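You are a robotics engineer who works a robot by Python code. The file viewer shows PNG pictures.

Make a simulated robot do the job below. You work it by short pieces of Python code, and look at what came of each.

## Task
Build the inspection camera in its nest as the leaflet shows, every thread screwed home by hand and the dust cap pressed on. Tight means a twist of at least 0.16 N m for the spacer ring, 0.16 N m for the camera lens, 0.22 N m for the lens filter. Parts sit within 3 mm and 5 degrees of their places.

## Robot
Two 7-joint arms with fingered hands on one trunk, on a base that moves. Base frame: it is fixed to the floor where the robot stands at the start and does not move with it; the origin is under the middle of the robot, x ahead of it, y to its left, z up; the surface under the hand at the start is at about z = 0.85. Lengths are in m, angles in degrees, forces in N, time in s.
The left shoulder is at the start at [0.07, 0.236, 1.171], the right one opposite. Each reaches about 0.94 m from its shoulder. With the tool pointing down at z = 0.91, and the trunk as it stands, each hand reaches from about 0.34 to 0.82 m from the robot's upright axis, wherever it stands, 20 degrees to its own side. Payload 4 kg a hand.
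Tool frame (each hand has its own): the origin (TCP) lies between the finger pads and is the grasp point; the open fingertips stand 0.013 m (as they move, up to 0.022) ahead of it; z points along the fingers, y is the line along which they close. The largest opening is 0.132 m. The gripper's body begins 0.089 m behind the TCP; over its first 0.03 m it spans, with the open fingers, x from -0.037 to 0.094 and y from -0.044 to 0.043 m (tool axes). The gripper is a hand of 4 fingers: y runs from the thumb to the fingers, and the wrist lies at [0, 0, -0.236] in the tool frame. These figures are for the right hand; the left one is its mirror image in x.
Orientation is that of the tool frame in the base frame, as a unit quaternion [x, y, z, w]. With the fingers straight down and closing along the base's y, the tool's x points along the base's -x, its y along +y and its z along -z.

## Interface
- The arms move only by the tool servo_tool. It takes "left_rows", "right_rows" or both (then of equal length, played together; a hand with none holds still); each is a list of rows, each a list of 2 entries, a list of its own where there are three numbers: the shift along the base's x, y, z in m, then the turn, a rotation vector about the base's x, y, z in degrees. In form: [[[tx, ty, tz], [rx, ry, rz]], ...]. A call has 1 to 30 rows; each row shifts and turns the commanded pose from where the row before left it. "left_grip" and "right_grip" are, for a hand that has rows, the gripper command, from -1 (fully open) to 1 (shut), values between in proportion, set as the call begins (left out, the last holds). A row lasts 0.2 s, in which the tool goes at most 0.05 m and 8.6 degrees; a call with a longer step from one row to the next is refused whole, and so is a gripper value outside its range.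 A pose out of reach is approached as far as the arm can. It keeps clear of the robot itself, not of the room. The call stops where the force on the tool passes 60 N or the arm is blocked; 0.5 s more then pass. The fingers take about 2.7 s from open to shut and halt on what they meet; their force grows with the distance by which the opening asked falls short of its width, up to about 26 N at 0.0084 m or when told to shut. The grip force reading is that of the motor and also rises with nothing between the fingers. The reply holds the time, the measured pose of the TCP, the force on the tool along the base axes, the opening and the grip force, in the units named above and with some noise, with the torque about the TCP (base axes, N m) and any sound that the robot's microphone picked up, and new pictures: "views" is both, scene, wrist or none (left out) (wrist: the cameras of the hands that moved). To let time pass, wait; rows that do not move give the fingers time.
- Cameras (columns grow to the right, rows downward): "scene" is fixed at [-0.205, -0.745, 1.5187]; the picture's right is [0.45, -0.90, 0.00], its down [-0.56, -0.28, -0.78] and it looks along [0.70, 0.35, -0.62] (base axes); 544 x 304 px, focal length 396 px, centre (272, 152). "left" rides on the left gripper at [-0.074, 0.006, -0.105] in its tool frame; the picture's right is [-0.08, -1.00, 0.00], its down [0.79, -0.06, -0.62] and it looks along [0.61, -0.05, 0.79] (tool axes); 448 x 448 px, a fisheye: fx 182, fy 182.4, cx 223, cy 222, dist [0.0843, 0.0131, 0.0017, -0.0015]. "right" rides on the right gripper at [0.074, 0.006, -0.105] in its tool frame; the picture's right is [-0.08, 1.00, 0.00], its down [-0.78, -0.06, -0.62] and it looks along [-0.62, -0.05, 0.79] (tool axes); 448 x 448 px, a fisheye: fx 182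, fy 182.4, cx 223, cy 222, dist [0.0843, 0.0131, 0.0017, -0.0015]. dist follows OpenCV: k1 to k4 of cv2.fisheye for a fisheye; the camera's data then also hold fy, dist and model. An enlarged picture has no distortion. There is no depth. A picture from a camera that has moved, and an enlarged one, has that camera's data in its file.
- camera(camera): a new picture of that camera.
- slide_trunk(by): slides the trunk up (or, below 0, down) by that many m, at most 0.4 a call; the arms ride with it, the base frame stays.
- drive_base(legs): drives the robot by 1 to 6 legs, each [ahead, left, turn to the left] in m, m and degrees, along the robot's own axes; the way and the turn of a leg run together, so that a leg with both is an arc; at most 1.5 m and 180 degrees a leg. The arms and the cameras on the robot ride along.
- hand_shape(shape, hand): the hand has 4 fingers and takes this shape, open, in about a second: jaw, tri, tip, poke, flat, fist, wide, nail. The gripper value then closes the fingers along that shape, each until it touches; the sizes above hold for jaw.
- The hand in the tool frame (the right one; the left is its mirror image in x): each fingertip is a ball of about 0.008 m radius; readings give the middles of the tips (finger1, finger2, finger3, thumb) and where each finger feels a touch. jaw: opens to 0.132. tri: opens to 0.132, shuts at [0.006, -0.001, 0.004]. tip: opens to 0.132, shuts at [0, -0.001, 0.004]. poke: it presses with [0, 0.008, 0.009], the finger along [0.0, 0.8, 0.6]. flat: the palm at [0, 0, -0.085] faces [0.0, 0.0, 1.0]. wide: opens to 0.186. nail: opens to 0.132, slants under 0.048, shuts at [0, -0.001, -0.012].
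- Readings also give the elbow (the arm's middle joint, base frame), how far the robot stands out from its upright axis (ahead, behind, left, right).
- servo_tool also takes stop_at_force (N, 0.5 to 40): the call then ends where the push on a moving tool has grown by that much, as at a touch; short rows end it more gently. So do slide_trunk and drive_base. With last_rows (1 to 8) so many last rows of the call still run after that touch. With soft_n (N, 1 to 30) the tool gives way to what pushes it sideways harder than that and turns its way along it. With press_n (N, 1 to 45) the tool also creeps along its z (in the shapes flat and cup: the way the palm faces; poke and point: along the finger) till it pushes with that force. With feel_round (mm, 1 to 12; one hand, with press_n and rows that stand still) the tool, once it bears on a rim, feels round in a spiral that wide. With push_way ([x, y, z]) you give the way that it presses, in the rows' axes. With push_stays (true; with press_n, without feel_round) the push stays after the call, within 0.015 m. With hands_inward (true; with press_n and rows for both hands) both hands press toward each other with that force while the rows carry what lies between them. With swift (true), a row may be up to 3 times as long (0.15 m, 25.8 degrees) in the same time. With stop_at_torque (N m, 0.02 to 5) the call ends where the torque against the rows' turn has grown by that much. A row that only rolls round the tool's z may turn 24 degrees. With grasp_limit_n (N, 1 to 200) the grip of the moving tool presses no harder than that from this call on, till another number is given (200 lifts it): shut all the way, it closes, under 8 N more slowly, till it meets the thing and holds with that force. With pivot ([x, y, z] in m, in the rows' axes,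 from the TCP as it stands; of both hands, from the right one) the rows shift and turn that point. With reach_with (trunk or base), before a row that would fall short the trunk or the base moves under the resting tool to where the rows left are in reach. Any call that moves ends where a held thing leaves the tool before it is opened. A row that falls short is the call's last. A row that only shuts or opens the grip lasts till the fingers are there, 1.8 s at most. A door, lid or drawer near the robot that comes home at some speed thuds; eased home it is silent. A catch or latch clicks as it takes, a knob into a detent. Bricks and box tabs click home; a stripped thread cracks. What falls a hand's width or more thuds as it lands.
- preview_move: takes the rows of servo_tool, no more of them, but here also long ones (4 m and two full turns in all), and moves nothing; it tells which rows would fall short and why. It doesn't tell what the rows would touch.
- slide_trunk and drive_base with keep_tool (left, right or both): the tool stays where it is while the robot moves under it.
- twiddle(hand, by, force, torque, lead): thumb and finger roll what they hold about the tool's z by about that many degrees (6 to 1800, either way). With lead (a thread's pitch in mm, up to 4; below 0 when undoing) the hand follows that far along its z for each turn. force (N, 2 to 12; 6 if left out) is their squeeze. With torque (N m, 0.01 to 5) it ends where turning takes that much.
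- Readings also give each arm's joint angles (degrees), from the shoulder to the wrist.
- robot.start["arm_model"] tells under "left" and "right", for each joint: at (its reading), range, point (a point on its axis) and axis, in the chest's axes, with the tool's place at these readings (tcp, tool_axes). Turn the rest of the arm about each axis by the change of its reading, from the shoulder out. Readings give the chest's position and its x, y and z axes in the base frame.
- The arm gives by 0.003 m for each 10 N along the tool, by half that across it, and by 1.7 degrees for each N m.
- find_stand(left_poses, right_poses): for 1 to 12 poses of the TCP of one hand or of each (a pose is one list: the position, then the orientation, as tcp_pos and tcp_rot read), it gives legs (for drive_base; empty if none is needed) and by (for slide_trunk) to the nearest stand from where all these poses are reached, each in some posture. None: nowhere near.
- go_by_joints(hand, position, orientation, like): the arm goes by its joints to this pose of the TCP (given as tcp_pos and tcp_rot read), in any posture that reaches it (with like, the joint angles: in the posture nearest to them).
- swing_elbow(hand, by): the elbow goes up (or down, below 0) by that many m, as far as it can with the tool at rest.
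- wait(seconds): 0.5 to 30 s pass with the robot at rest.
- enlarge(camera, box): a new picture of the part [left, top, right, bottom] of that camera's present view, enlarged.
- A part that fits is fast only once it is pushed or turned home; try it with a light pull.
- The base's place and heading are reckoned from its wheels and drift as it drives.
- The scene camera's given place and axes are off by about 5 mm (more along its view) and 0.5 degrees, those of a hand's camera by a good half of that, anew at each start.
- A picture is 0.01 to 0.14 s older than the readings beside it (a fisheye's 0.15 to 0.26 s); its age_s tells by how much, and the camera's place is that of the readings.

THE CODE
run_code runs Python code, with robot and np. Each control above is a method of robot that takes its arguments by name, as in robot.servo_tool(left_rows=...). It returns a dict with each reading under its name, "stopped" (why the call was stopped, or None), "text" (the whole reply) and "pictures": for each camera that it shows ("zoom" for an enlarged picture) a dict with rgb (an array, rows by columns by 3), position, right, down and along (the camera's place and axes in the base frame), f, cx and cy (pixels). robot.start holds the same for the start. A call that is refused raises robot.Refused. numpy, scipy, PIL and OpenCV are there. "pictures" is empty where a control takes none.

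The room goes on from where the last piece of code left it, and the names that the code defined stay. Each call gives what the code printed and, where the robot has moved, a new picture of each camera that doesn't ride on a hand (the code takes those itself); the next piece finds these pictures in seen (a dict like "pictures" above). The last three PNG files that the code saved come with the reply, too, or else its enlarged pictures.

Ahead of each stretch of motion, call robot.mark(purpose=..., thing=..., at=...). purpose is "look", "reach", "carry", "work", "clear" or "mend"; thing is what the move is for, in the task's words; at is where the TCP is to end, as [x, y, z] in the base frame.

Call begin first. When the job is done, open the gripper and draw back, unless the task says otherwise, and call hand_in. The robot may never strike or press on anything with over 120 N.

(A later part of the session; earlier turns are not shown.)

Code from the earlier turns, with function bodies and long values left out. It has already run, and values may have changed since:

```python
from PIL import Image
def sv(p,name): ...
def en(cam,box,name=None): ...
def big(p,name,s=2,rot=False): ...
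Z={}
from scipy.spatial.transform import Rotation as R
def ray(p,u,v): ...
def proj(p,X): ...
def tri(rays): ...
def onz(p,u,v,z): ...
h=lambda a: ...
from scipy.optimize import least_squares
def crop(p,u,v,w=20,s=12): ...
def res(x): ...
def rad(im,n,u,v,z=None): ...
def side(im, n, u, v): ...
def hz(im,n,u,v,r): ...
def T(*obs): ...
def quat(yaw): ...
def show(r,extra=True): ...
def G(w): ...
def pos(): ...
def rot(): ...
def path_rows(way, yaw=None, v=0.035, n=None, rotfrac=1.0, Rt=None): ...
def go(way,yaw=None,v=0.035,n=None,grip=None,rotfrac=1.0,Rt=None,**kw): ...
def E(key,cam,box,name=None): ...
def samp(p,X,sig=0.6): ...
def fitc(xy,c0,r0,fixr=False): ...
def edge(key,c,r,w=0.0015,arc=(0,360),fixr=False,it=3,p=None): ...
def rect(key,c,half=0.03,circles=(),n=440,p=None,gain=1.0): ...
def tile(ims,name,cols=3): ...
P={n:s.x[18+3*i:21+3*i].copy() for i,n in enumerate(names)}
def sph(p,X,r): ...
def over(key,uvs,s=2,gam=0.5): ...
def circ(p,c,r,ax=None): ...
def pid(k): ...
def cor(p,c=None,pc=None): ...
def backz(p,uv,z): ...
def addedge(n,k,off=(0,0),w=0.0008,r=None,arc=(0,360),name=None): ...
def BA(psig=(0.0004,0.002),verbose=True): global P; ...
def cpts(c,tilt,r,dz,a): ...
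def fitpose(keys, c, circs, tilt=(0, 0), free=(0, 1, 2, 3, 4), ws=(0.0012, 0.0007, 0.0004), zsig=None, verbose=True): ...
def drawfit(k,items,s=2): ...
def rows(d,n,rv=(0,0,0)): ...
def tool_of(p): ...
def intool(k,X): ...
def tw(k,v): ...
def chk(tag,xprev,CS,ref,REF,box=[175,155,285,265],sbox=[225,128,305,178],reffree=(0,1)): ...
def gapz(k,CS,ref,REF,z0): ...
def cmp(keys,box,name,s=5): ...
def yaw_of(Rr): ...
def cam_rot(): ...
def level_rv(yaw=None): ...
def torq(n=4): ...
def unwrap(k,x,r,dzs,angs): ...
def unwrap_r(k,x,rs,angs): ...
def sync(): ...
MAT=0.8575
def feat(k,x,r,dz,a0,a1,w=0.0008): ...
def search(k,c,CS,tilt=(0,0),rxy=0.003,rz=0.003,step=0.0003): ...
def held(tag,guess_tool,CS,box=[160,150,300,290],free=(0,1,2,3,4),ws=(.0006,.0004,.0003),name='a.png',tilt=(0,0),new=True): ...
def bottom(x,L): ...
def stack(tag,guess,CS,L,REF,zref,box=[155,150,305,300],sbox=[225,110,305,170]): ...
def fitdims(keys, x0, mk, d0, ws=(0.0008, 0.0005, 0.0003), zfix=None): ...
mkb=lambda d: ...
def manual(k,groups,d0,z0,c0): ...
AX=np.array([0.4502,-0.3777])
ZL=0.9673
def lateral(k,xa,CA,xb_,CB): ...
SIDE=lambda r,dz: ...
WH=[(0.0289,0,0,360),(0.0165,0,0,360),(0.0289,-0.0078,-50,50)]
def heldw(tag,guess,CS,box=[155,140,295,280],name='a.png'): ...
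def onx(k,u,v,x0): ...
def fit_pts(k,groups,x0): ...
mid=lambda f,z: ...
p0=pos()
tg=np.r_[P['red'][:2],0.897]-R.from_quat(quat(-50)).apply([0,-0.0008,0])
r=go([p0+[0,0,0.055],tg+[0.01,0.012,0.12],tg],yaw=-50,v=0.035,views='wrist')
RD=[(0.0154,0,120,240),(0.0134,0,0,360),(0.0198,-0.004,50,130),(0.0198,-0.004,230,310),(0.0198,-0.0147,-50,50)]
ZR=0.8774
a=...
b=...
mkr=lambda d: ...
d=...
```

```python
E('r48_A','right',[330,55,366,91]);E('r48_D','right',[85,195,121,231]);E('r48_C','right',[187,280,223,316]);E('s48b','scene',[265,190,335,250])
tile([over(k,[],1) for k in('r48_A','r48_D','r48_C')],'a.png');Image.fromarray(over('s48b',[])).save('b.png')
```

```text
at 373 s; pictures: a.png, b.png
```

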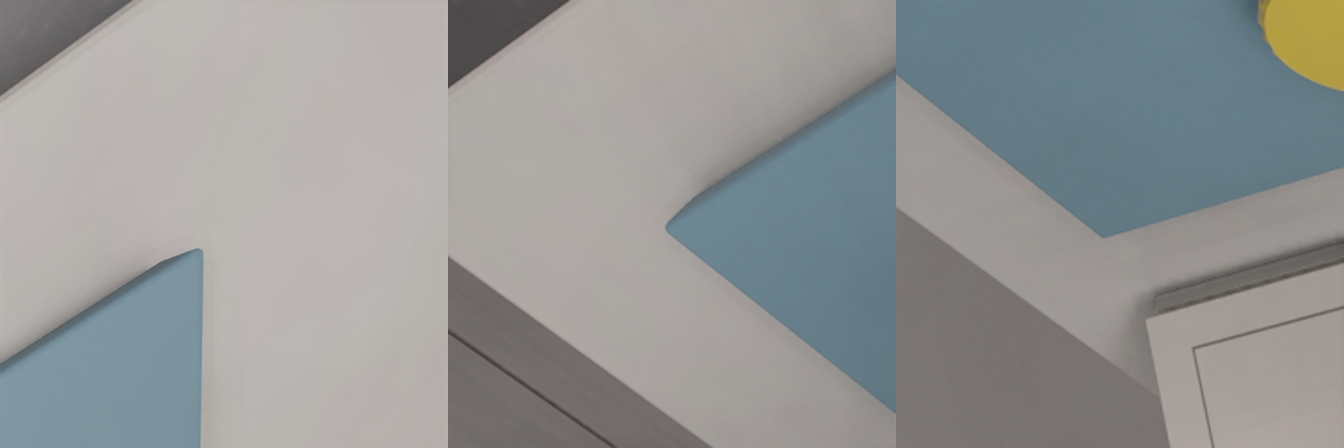

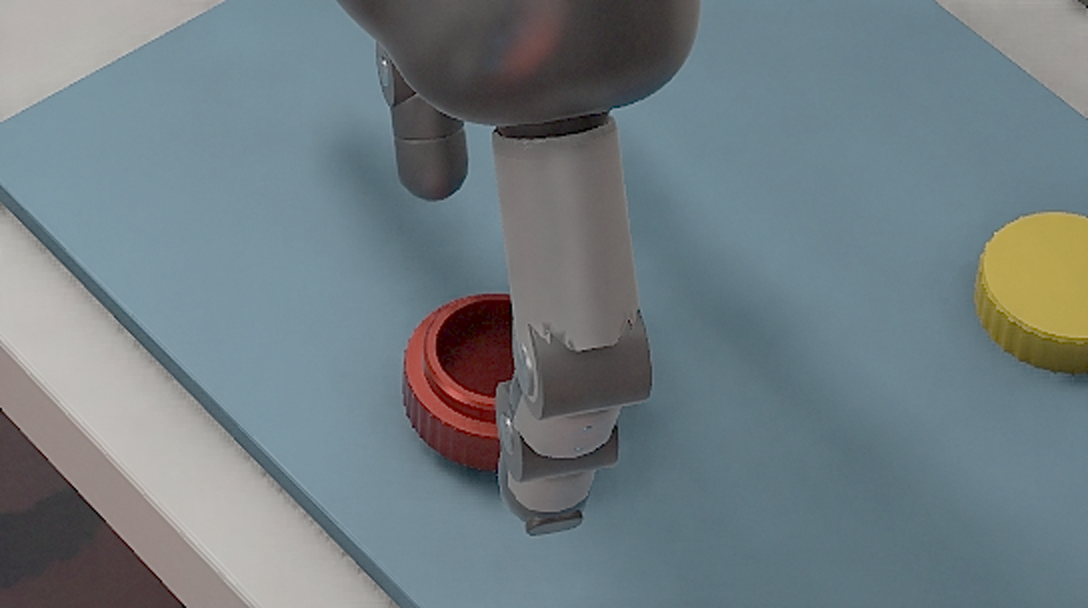

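```python
ob=[('r48_A',(203.5,247),'matA'),('r48_D',(663.5-448,228),'matD'),('r48_C',(1104-896,238.5),'matC')]
def f(y):
    o=[]
    for k,uv,n in ob:
        X=onz(cor(Z[k]),uv[0],uv[1],MAT+y[2]);c=np.array([.3,-.55]);Q=c+np.array([[1,-y[3]],[y[3],1]])@(P[n][:2]-c)+y[:2];o+=list(X[:2]-Q)
    return np.array(o)*1000
s=least_squares(f,np.zeros(4),x_scale=.001);print(s.x*1000,f(s.x).round(2))
dz=s.x[2]
for top in(0.0190,0.020):
    c=fitpose(['r48_x'],search('r48_x',np.r_[0.304,-0.542,MAT+dz+top],[(0.0133,0,0,360)],rz=0),{'r48_x':[(0.0133,0,0,360)]},free=(0,1));print(top,intool('r48_x',c))
# scene: finger ball and thumb against the filter axis
p=cor(Z['s48b']);zt=MAT+(tool_of(Z['r48_x'])[0][2]-MAT-dz)
F=onz(p,h(433),h(165),zt-0.005);print('finger',F,rot().inv().apply(np.r_[0.306,-0.5437,0]-F*[1,1,0])*1000)
```

```text
[-0.54446337  1.06473111 -3.36350397 -1.30270142] [-0.32 -0.32 -0.09  0.73  0.41 -0.41]
fit ['r48_x'] [ 0.3047 -0.5434  0.8731] tilt [0. 0.] inl 0.42 n 90
0.019 [-2.47 -0.41 23.11]
fit ['r48_x'] [ 0.3044 -0.543   0.8741] tilt [0. 0.] inl 0.61 n 90
0.02 [-2.01 -0.33 22.11]
finger [ 0.3321741  -0.51536755  0.89460463] [ -4.91592745 -38.2575401    0.07349888]
at 373 s; pictures: none, as the robot has not moved
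```

```python
r=show(robot.wait(seconds=0.5))
RD=[(0.0134,0,0,360),(0.0195,-0.005,-135,135),(0.0195,-0.016,-50,50)]
x49=heldw('49',[0,-.8,19.5],RD,box=[170,145,280,255])
cmp(['r48_x','r49_x'],(100,90,350,310),'b.png',2)
```

```text
t 373.2 stop None pos [ 0.3046 -0.5418  0.8954] rpy [ -0.11  -0.3  -49.8 ] F [0.3, -1.2, -0.8] T [0.04, 0.02, 0.02] open 0.0697 gf 0.1
  tips [[0.0224, 0.1018, -0.0122], [-0.0005, 0.0434, 0.0051], [-0.023, 0.1022, -0.0121], [0.0002, -0.0451, 0.0037]]
  | right_mean force: [0.46, 0.36, -0.13]
fit ['r49_x'] [ 0.3052 -0.5435  0.8794] tilt [-0.22  0.04] inl 0.94 n 180
in tool [-2.89 -0.17 17.31]
at 373 s; pictures: scene, a.png, b.png
```

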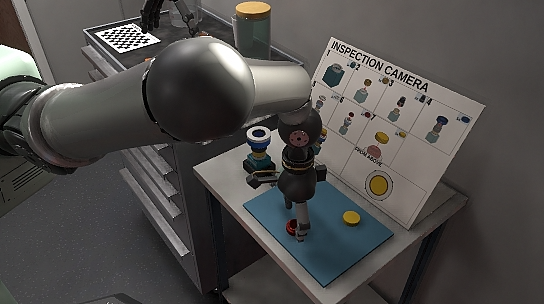

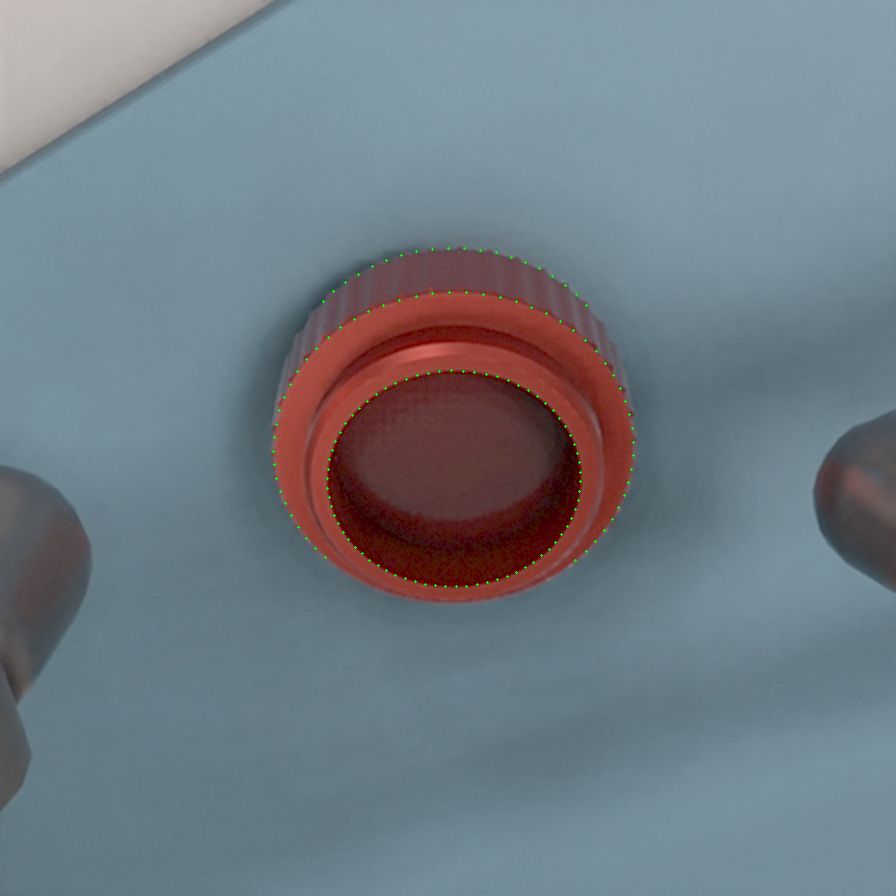

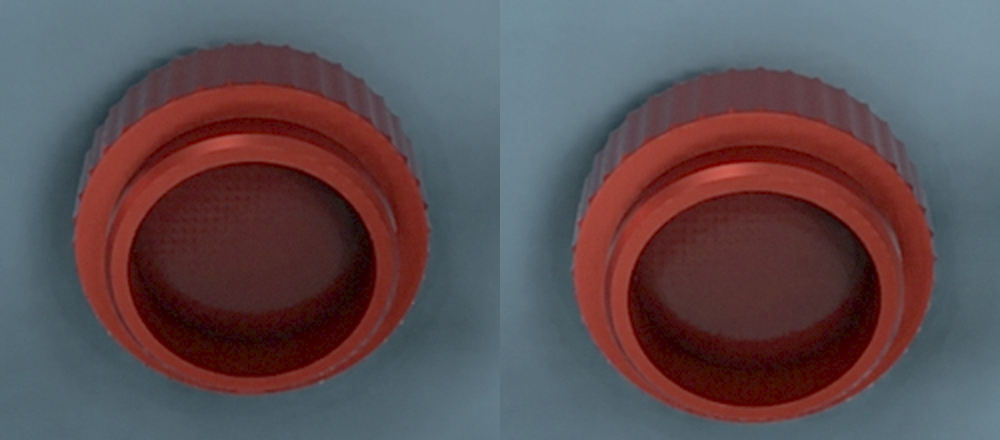

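```python
sync();d=rot().apply(np.array([-2.9,0.5,21.3])/1000);tg=pos()+d
robot.mark(purpose='reach',thing='lens filter',at=list(map(float,tg)))
r=show(robot.servo_tool(right_rows=rows(d*[1,1,0.5],3,level_rv(-50))+rows(d*[0,0,0.5],3),right_grip=G(0.054),stop_at_force=3))
r=show(robot.wait(seconds=0.5))
x50=heldw('50',[0,-.7,-4],RD,box=[170,160,280,270])
```

```text
t 374.9 stop None pos [ 0.3073 -0.5452  0.8758] rpy [ -0.11  -0.3  -49.8 ] F [-0.3, 0.0, -0.8] T [-0.02, -0.01, 0.02] open 0.0534 gf 0.1
  tips [[0.0232, 0.0995, -0.0104], [0.0011, 0.0348, 0.0047], [-0.0227, 0.1005, -0.0113], [-0.0002, -0.0372, 0.0042]]
  | right joints allow a turn about the tool's z of: [100.0, -250.0]
t 375.4 stop None pos [ 0.3072 -0.5453  0.8758] rpy [ -0.11  -0.3  -49.8 ] F [-1.0, -0.4, -1.1] T [0.0, -0.01, 0.02] open 0.0534 gf 0.0
  tips [[0.0232, 0.0995, -0.0104], [0.0011, 0.0348, 0.0047], [-0.0227, 0.1005, -0.0113], [-0.0002, -0.0372, 0.0042]]
  | right_mean force: [0.21, 0.21, 0.12]
fit ['r50_x'] [ 0.3064 -0.5436  0.8797] tilt [-0.13 -0.07] inl 0.92 n 181
in tool [ 2.24 -0.95 -3.18]
at 375 s; pictures: scene, a.png
```

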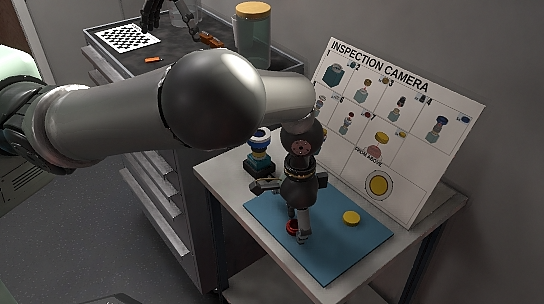

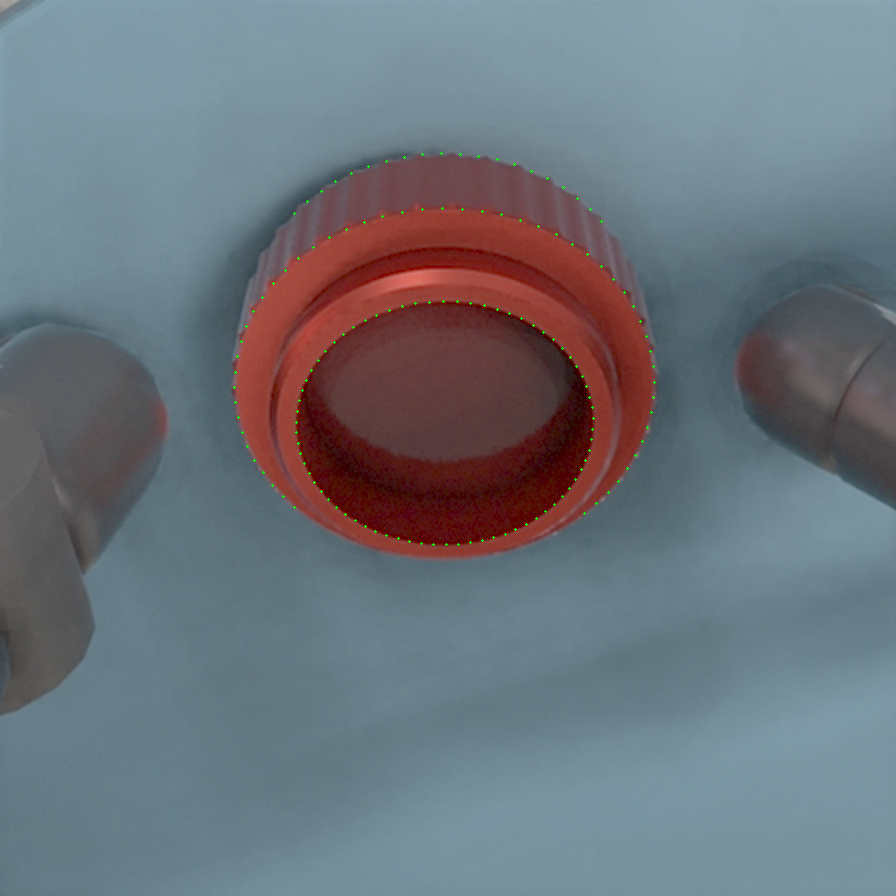

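```python
d=rot().apply([0.0021,-0.0002,0.001])
r=show(robot.servo_tool(right_rows=rows(d,1)))
r=show(robot.servo_tool(right_rows=rows([0,0,0],1),right_grip=1,grasp_limit_n=10))
x51=heldw('51',[0,-.7,-4],RD,box=[170,160,280,270])
```

```text
t 376.0 stop None pos [ 0.3059 -0.5435  0.8752] rpy [ -0.16  -0.2  -49.8 ] F [-0.2, -0.4, 0.4] T [0.01, -0.02, 0.0] open 0.0534 gf 0.0
  tips [[0.0227, 0.1028, -0.0118], [0.0011, 0.0348, 0.0047], [-0.0227, 0.1005, -0.0113], [-0.0002, -0.0372, 0.0042]]
  | right joints allow a turn about the tool's z of: [100.0, -250.0]
t 377.7 stop None pos [ 0.3061 -0.5438  0.8752] rpy [ -0.06  -0.15 -49.9 ] F [0.6, -0.5, -0.6] T [0.02, -0.01, 0.0] open 0.0353 gf 9.5
  tips [[0.0232, 0.0916, -0.0046], [-0.0004, 0.0254, 0.0048], [-0.0235, 0.0905, -0.0018], [0.0006, -0.027, 0.0032]]
  | right_mean force: [0.11, -0.26, -0.02]
  | right_touch: [-, [-0.0006, 0.0194, 0.0051], -, [0.0002, -0.0205, 0.0025]]
  | right joints allow a turn about the tool's z of: [100.0, -250.0]
fit ['r51_x'] [ 0.3055 -0.5431  0.8811] tilt [-0.17  0.67] inl 0.9 n 176
in tool [-0.88 -0.14 -5.07]
at 378 s; pictures: scene, a.png
```

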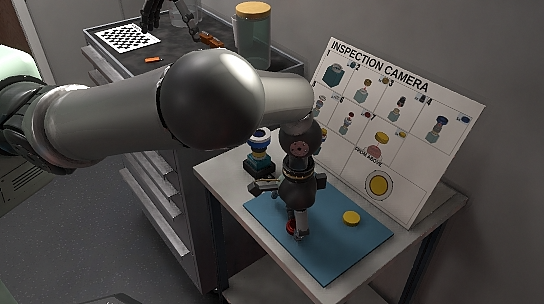

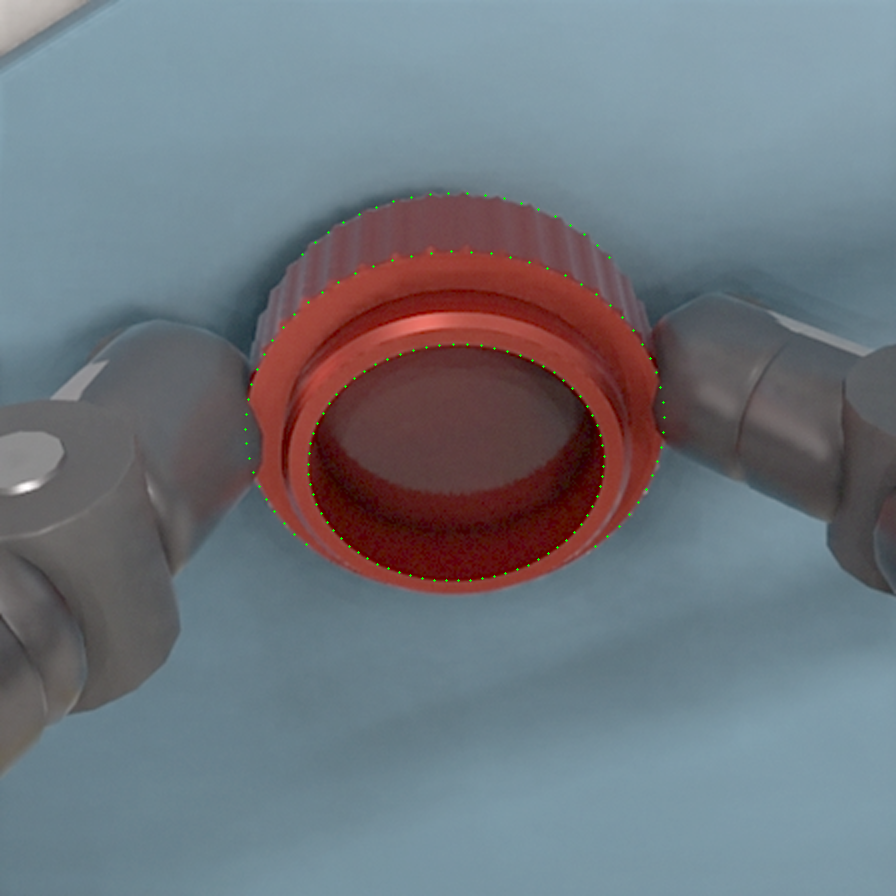

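```python
sync();p0=pos();Rn=R.from_quat(quat(-50))
tg=np.r_[AX,ZL+0.0175+0.006]-Rn.apply([-0.0008,-0.0002,0])
robot.mark(purpose='carry',thing='lens filter',at=list(map(float,tg)))
r=go([p0+[0.01,0.012,0.145],tg+[0,0,0.032],tg],yaw=-50,v=0.03)
r=show(robot.wait(seconds=0.5))
x52=heldw('52',[-.8,-.2,-5],RD,box=[160,125,290,275])
E('s52','scene',[225,95,305,155])
k='r52_x';WREF=[(0.0289,0,-100,100),(0.0294,-0.0228,-50,50)];ZW=0.9665
xb=fitpose([k],search(k,np.r_[x52[:2],ZW],WREF,rz=0,rxy=.003),{k:WREF},free=(0,1),ws=(.0005,.0003))
print('tool',rot().inv().apply(bottom(x52,.021)-xb[:3])*1000)
Image.fromarray(drawfit(k,[(x52,RD),(xb,WREF+[(0.0159,0.0008,-70,70)])])).save('a.png')
v,rt=lateral('s52',x52[:3],SIDE(0.0197,-0.007)+SIDE(0.0197,-0.014),np.r_[AX,ZL],SIDE(0.0197,-0.040)+SIDE(0.0197,-0.044))
v2,rt=lateral('s52',x52[:3],SIDE(0.0197,-0.007)+SIDE(0.0197,-0.014),np.r_[AX,ZL],SIDE(0.0292,-0.003)+SIDE(0.0292,-0.007))
Image.fromarray(drawfit('s52',[(x52,RD)])).save('b.png')
```

```text
t 381.3 stop None pos [ 0.4494 -0.3786  0.9911] rpy [ -0.15   0.31 -50.31] F [-0.6, 0.4, -0.4] T [0.01, 0.01, 0.02] open 0.0353 gf 9.9
  tips [[0.0231, 0.078, 0.0042], [-0.0004, 0.0254, 0.0048], [-0.0231, 0.0777, 0.0031], [0.0006, -0.027, 0.0032]]
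  | right_touch: [-, [0.0001, 0.0201, 0.0052], -, [0.0, -0.0198, 0.0024]]
  | right joints allow a turn about the tool's z of: [70.0, -270.0]
t 381.8 stop None pos [ 0.4492 -0.3785  0.9913] rpy [ -0.15   0.31 -50.31] F [-1.2, 0.5, 0.2] T [-0.01, 0.01, -0.02] open 0.0353 gf 10.0
  tips [[0.0231, 0.078, 0.0042], [-0.0004, 0.0254, 0.0048], [-0.0231, 0.0777, 0.0031], [0.0006, -0.027, 0.0032]]
  | right_mean force: [0.2, -0.17, 0.07]
  | right_touch: [-, [0.0002, 0.0197, 0.0057], -, [0.0008, -0.0198, 0.0024]]
fit ['r52_x'] [ 0.4502 -0.3791  0.9962] tilt [0.66 1.29] inl 0.93 n 177
in tool [-0.86 -0.15 -5.32]
fit ['r52_x'] [ 0.4515 -0.3782  0.9665] tilt [0. 0.] inl 0.63 n 62
tool [ 0.68946108 -1.82067301 -8.74040223]
scene lateral mm 1.12 [ 0.49 -0.87] [ 0.4493 -0.3785  0.9962] [ 0.4493 -0.3773  0.9673]
scene lateral mm 0.72 [ 0.49 -0.87] [ 0.4493 -0.3785  0.9962] [ 0.4513 -0.3766  0.9673]
at 382 s; pictures: scene, a.png, b.png
```

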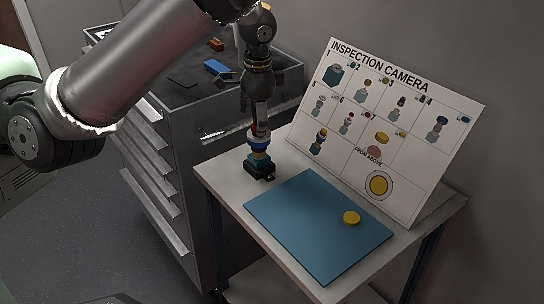

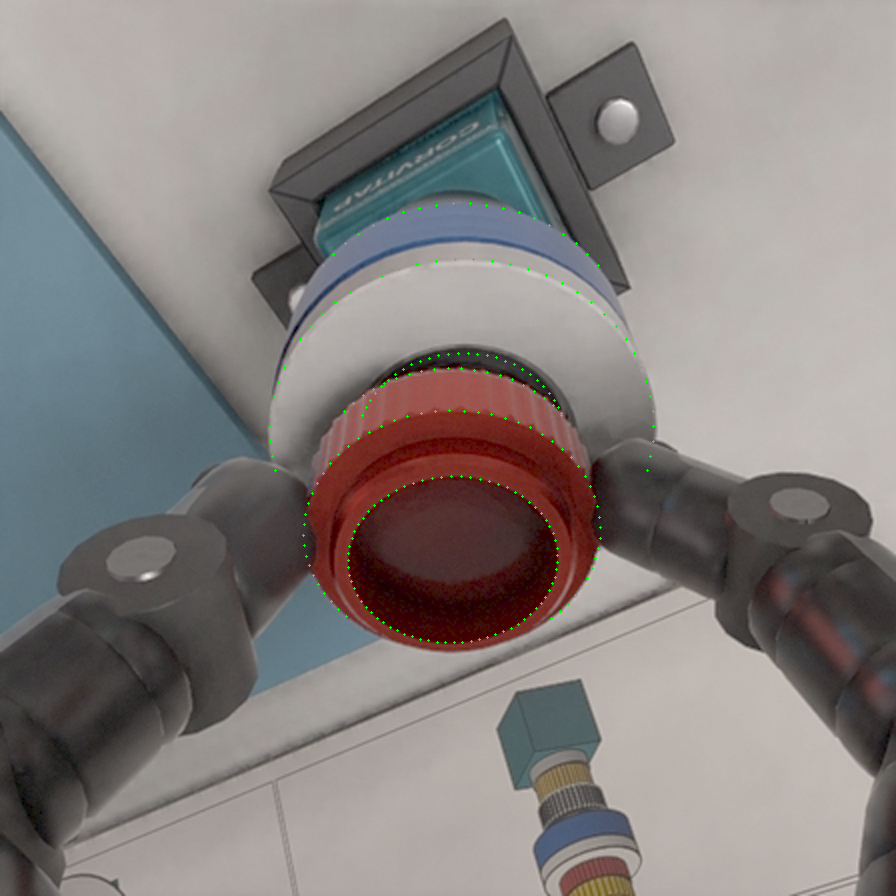

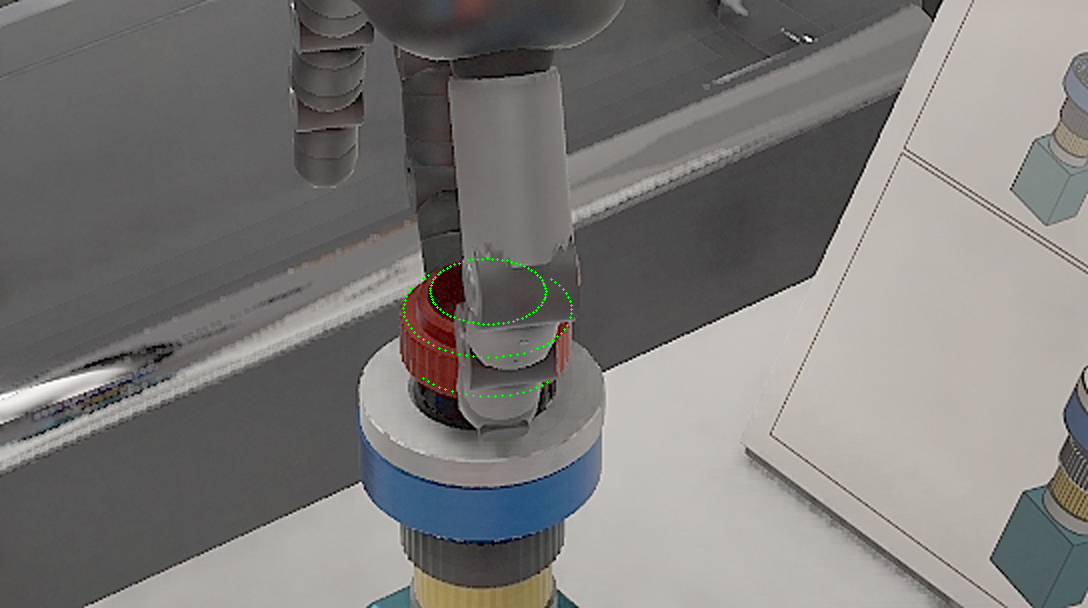

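```python
ty=rot().apply([0,1,0])[:2];o=np.linalg.solve(np.array([rt,ty]),[0.001,-0.0016]);print(o*1000)
r=show(robot.servo_tool(right_rows=rows([-o[0],-o[1],-0.004],2,(-0.1,-0.6,0))+rows([0,0,0],2)))
x53=heldw('53',[-.8,-.2,-5],RD,box=[160,125,290,275])
E('s53','scene',[225,95,305,155])
k='r53_x'
xb=fitpose([k],search(k,np.r_[x53[:2],ZW],WREF,rz=0,rxy=.003),{k:WREF},free=(0,1),ws=(.0005,.0003))
print('tool',rot().inv().apply(bottom(x53,.021)-xb[:3])*1000)
Image.fromarray(drawfit(k,[(x53,RD),(xb,WREF)])).save('a.png')
v,rt=lateral('s53',x53[:3],SIDE(0.0197,-0.007)+SIDE(0.0197,-0.014),np.r_[AX,ZL],SIDE(0.0197,-0.040)+SIDE(0.0197,-0.044))
Image.fromarray(drawfit('s53',[(x53,RD)])).save('b.png')
```

```text
[-0.77275999 -1.57423968]
t 382.7 stop None pos [ 0.4501 -0.3766  0.9857] rpy [  0.15  -0.31 -50.31] F [0.6, 0.5, -0.3] T [0.0, 0.04, 0.01] open 0.0353 gf 9.7
  tips [[0.0231, 0.078, 0.0042], [-0.0004, 0.0254, 0.0048], [-0.0231, 0.0777, 0.0031], [0.0006, -0.027, 0.0032]]
  | right_mean force: [-0.05, -0.23, -0.62]
  | right_touch: [-, [0.0004, 0.0193, 0.0047], -, [-0.0003, -0.0196, 0.0032]]
  | right joints allow a turn about the tool's z of: [70.0, -270.0]
fit ['r53_x'] [ 0.4506 -0.3782  0.9917] tilt [0.46 0.64] inl 0.92 n 169
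in tool [-0.95 -0.15 -5.22]
fit ['r53_x'] [ 0.4498 -0.3766  0.9665] tilt [0. 0.] inl 0.66 n 62
tool [-1.56546305 -0.44655922 -4.17232568]
scene lateral mm 0.2 [ 0.49 -0.87] [ 0.4497 -0.3772  0.9917] [ 0.4493 -0.3772  0.9673]
at 383 s; pictures: scene, a.png, b.png
```

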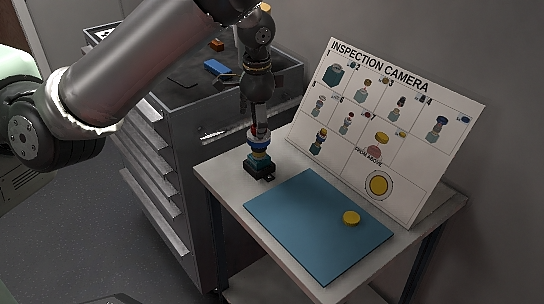

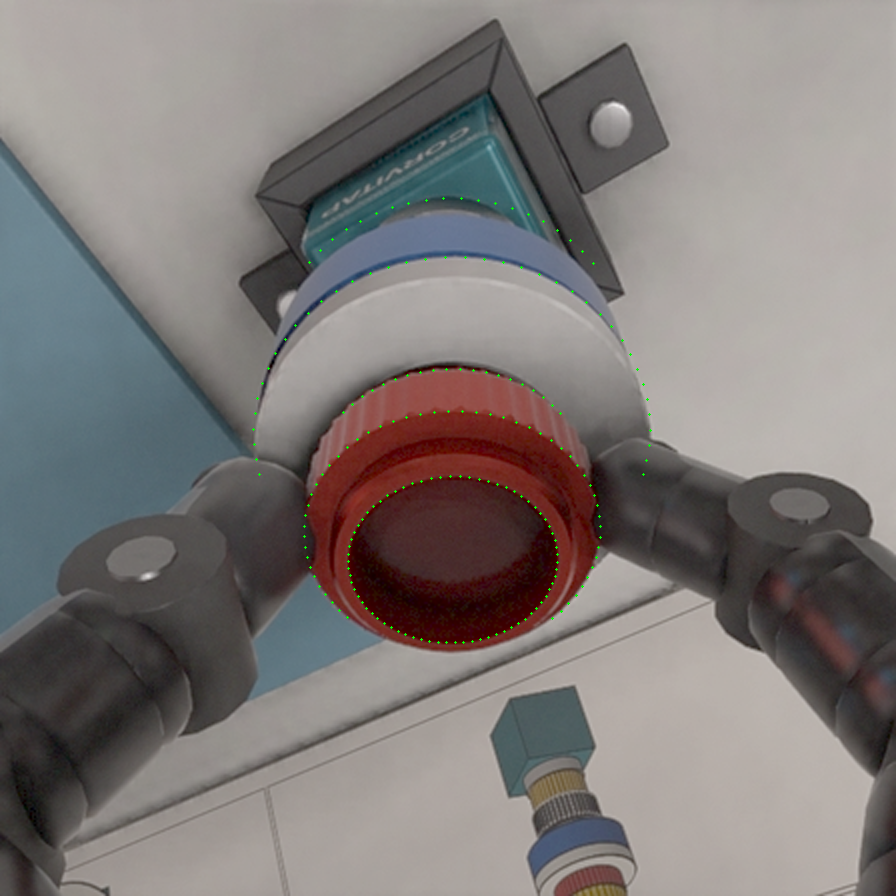

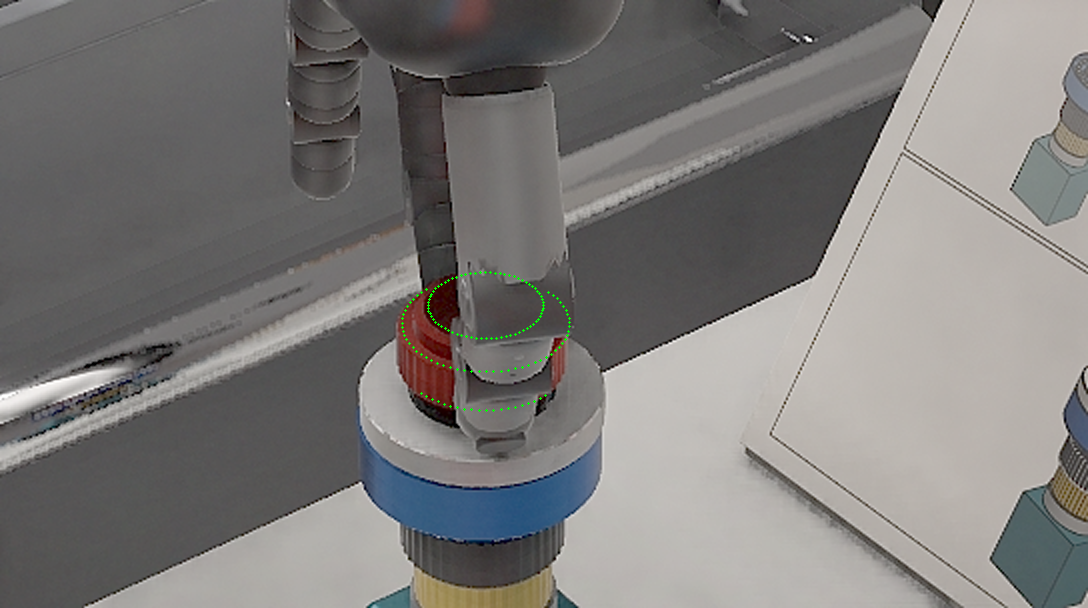

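```python
k='r53_x';WREF=[(0.0289,0,-100,100),(0.0292,-0.0075,-50,50),(0.0294,-0.0228,-50,50)]
xb=fitpose([k],search(k,np.r_[x53[:2],ZW],WREF,rz=0,rxy=.002),{k:WREF},free=(0,1),ws=(.0005,.0003))
ot=rot().inv().apply(bottom(x53,.021)-xb[:3]);print('tool',ot*1000)
o=np.linalg.solve(np.array([rt,ty]),[0.0002,np.clip(ot[1],-.0006,.0006)])*0.7;print(o*1000)
r=show(robot.servo_tool(right_rows=rows([-o[0],-o[1],-0.001],1)+rows([0,0,-0.007],7),stop_at_force=3))
r=show(robot.servo_tool(right_rows=rows([0,0,0],4),press_n=3))
def redchk(tag,g=[-.8,-.2,-5]):
    x=heldw(tag,g,RD,box=[160,125,290,275]);k='r%s_x'%tag;E('s'+tag,'scene',[225,95,305,155],'b.png')
    xb=fitpose([k],search(k,np.r_[x[:2],ZW],WREF,rz=0,rxy=.002),{k:WREF},free=(0,1),ws=(.0005,.0003))
    xz=fitpose([k],np.r_[xb[:2],x[2]],{k:RD},free=(2,),ws=(.001,.0005),verbose=False)
    print('tool',rot().inv().apply(x[:3]-xb[:3])*1000,'top over white, on axis',(xz[2]-ZW)*1000)
    Image.fromarray(drawfit(k,[(x,RD),(xb,WREF)])).save('a.png');return x,xb
x54,xb=redchk('54')
```

```text
fit ['r53_x'] [ 0.4512 -0.3787  0.9665] tilt [0. 0.] inl 0.48 n 86
tool [ 0.94651057 -0.20140694 -4.18534524]
[-0.03433522 -0.17939035]
t 384.5 stop stopped in row 6 (right hand): the force on the tool changed by as much as was asked; the commanded pose now lies on the row's line, as far along as the tool got pos [ 0.4507 -0.3762  0.9823] rpy [  0.15  -0.31 -50.31] F [-1.6, -0.1, 1.2] T [-0.04, 0.0, 0.0] open 0.0353 gf 10.1
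  tips [[0.0231, 0.078, 0.0042], [-0.0004, 0.0254, 0.0048], [-0.0231, 0.0777, 0.0031], [0.0006, -0.027, 0.0032]]
  | right_touch: [-, [0.0, 0.02, 0.0044], -, [0.0003, -0.0194, 0.0022]]
  | right joints allow a turn about the tool's z of: [70.0, -270.0]
  | stopped in row 6 (right hand): the force on the tool changed by as much as was asked; the commanded pose now lies on the row's line, as far along as the tool got
t 385.4 stop None pos [ 0.4509 -0.3763  0.9821] rpy [  0.15  -0.31 -50.31] F [-1.9, 0.2, 2.8] T [0.0, 0.0, -0.03] open 0.0353 gf 9.5
  tips [[0.0231, 0.078, 0.0042], [-0.0004, 0.0254, 0.0048], [-0.0231, 0.0777, 0.0031], [0.0006, -0.027, 0.0032]]
  | right_mean force: [-1.61, -0.43, 1.47]
  | right_touch: [-, [0.0003, 0.02, 0.0047], -, [0.0003, -0.0196, 0.0026]]
  | right joints allow a turn about the tool's z of: [70.0, -270.0]
fit ['r54_x'] [ 0.4505 -0.3771  0.9884] tilt [-0.14  0.34] inl 0.95 n 169
in tool [-0.93 -0.37 -5.41]
fit ['r54_x'] [ 0.4509 -0.3781  0.9665] tilt [0. 0.] inl 0.47 n 89
tool [  0.85499279   0.39889537 -21.87108709] top over white, on axis 20.42618564561105
at 385 s; pictures: scene, b.png, a.png
```

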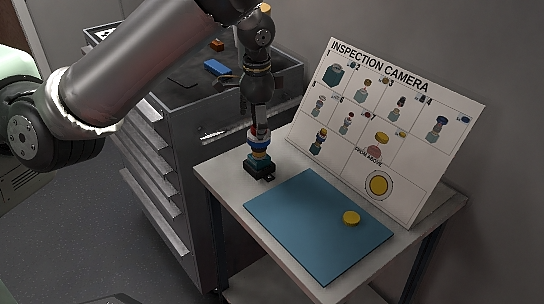

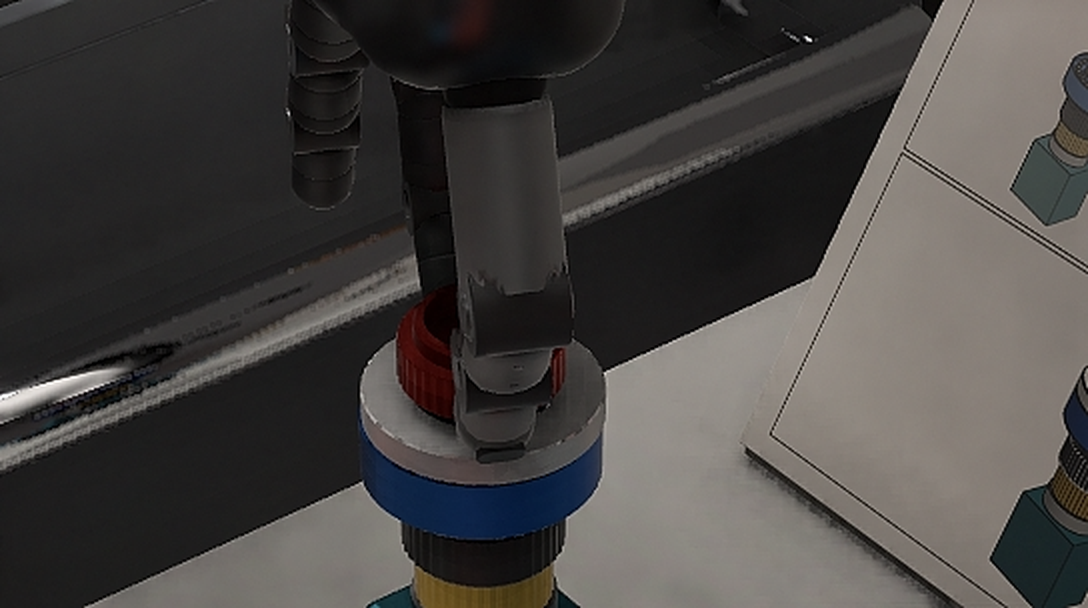

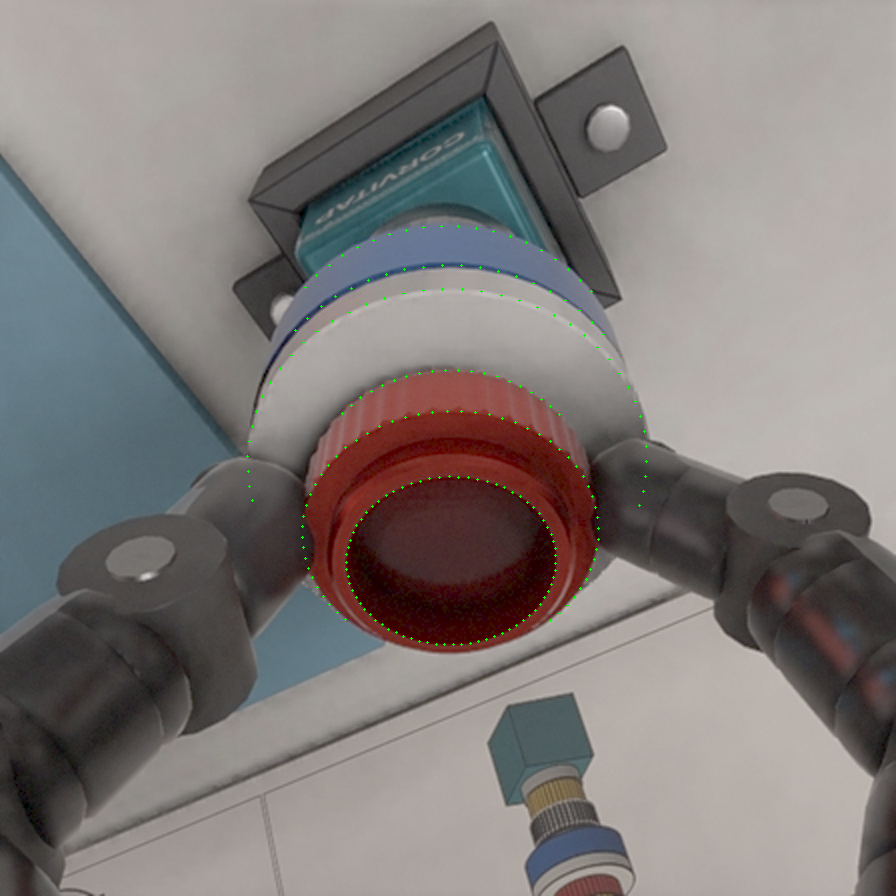

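```python
robot.mark(purpose='work',thing='lens filter',at=list(map(float,pos()-[0,0,0.001])))
r=show(robot.servo_tool(right_rows=rows([-0.0007,-0.0002,0],1)+rows([0,0,0],2)))
r=show(robot.twiddle(hand='right',by=400,force=8,torque=0.2,lead=0.5))
x55,xb=redchk('55',[0,-.3,-4.5])
cmp(['s54','s55'],(170,120,320,290),'c.png',4)
```

```text
t 386.1 stop None pos [ 0.4503 -0.3763  0.9819] rpy [  0.15  -0.31 -50.31] F [-0.8, 0.2, 2.2] T [0.01, 0.04, 0.01] open 0.0353 gf 10.0
  tips [[0.0231, 0.078, 0.0042], [-0.0004, 0.0254, 0.0048], [-0.0231, 0.0777, 0.0031], [0.0006, -0.027, 0.0032]]
  | right_mean force: [-0.93, 0.28, 2.85]
  | right_touch: [-, [-0.0005, 0.0197, 0.0051], -, [-0.0005, -0.02, 0.003]]
  | right joints allow a turn about the tool's z of: [70.0, -270.0]
t 415.8 stop the grip shut on nothing pos [ 0.451  -0.3776  0.9813] rpy [ 0.2  -0.47 79.77] F [0.2, 0.8, 0.1] T [0.0, 0.11, 0.03] open 0.0375 gf 8.1
  tips [[0.0231, 0.078, 0.0042], [-0.0005, 0.0278, 0.0063], [-0.0235, 0.0768, 0.0036], [-0.0002, -0.0279, 0.0033]]
  | right_mean force: [-0.24, 0.6, 0.55]
  | right_touch: [-, [-0.0008, 0.028, 0.0145], -, [0.0002, -0.0201, 0.0033]]
  | fingers rolled: 230.0
  | strokes: 2
  | stopped: the grip shut on nothing
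fit ['r55_x'] [ 0.451  -0.378   0.9869] tilt [0.35 0.05] inl 0.97 n 171
in tool [ 1.45 -0.89 -5.57]
fit ['r55_x'] [ 0.4516 -0.3774  0.9665] tilt [0. 0.] inl 0.6 n 86
tool [  0.57097256   0.54578163 -20.4164767 ] top over white, on axis 19.23737018177696
at 418 s; pictures: scene, b.png, a.png, c.png
```

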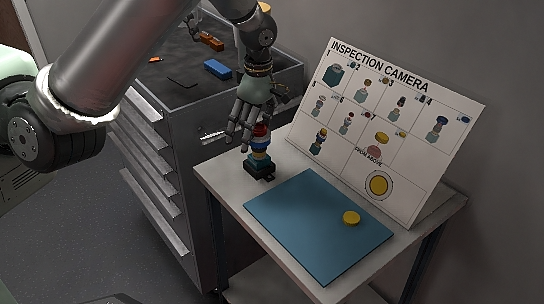

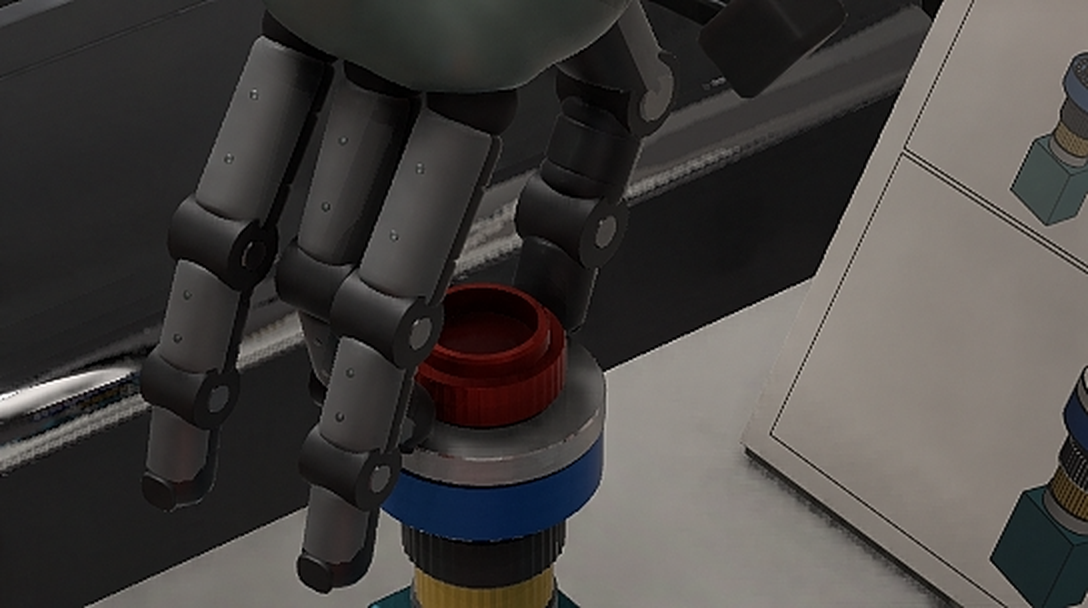

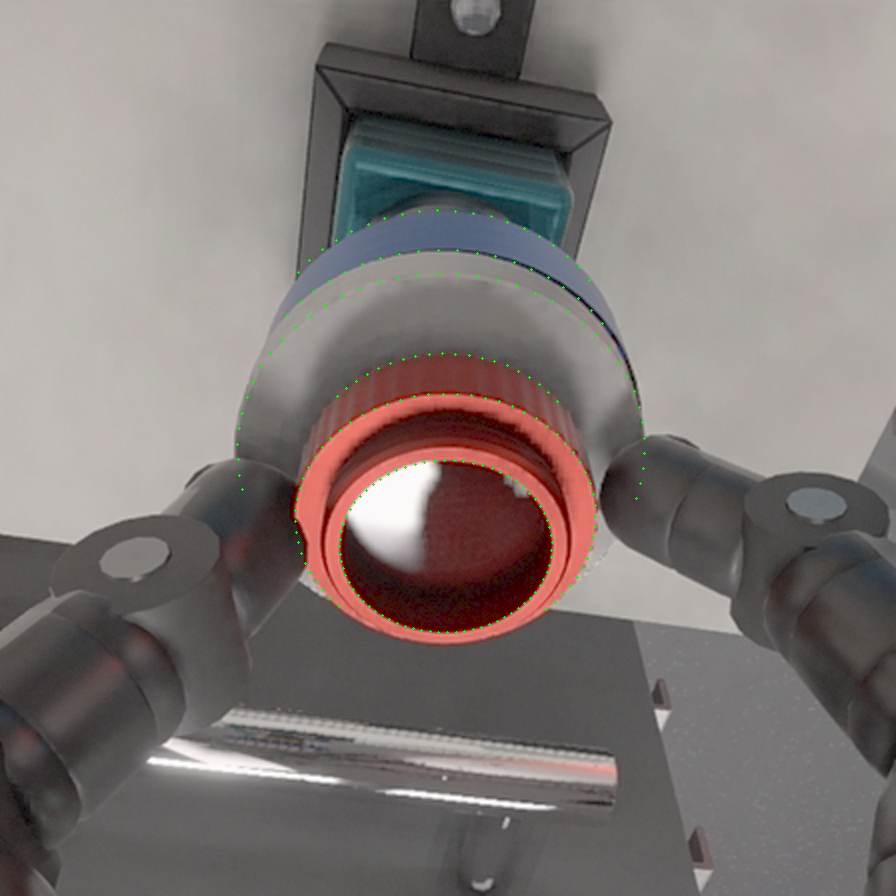

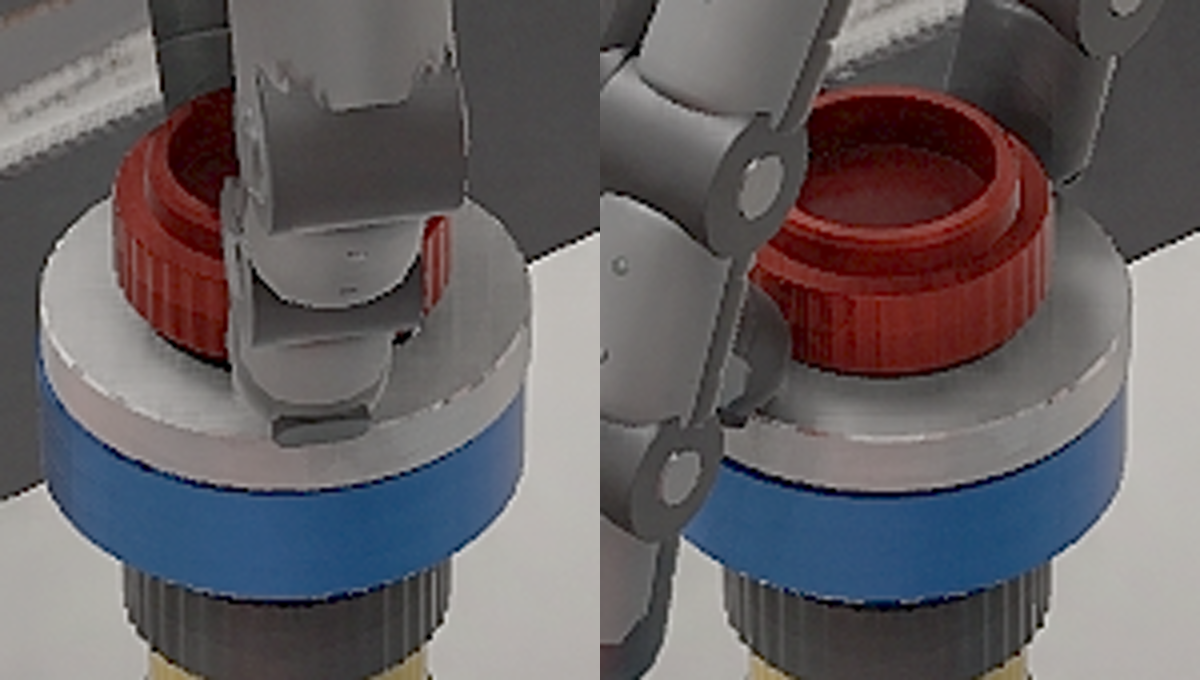

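```python
d=rot().apply([0.0010,0,0])*[1,1,0]+[0,0,0.0013]
robot.mark(purpose='mend',thing='lens filter',at=list(map(float,pos()+d)))
r=show(robot.servo_tool(right_rows=rows([0,0,0],2)+rows(d,2,level_rv())+rows([0,0,0],2),right_grip=G(0.046)))
x56,xb=redchk('56',[0,-.3,-4.5])
print('white top in tool',intool('r56_x',xb))
```

```text
t 420.8 stop None pos [ 0.4512 -0.3786  0.9835] rpy [-1.60e-01 -1.00e-02  7.97e+01] F [0.6, 0.5, -0.1] T [-0.02, 0.01, 0.04] open 0.0449 gf 0.0
  tips [[0.0231, 0.102, -0.0113], [0.0007, 0.0306, 0.0063], [-0.0228, 0.1032, -0.0122], [0.0002, -0.0317, 0.0023]]
  | right_mean force: [0.12, -0.38, 0.23]
  | right joints allow a turn about the tool's z of: [200.0, -140.0]
fit ['r56_x'] [ 0.4503 -0.378   0.9878] tilt [0.26 0.22] inl 0.93 n 181
in tool [ 0.23 -0.99 -4.15]
fit ['r56_x'] [ 0.4505 -0.377   0.9665] tilt [0. 0.] inl 0.65 n 74
tool [ 1.02018848e+00  4.76876934e-03 -2.13301193e+01] top over white, on axis 19.519466950710385
white top in tool [-0.8  -1.05 17.18]
at 421 s; pictures: scene, b.png, a.png
```

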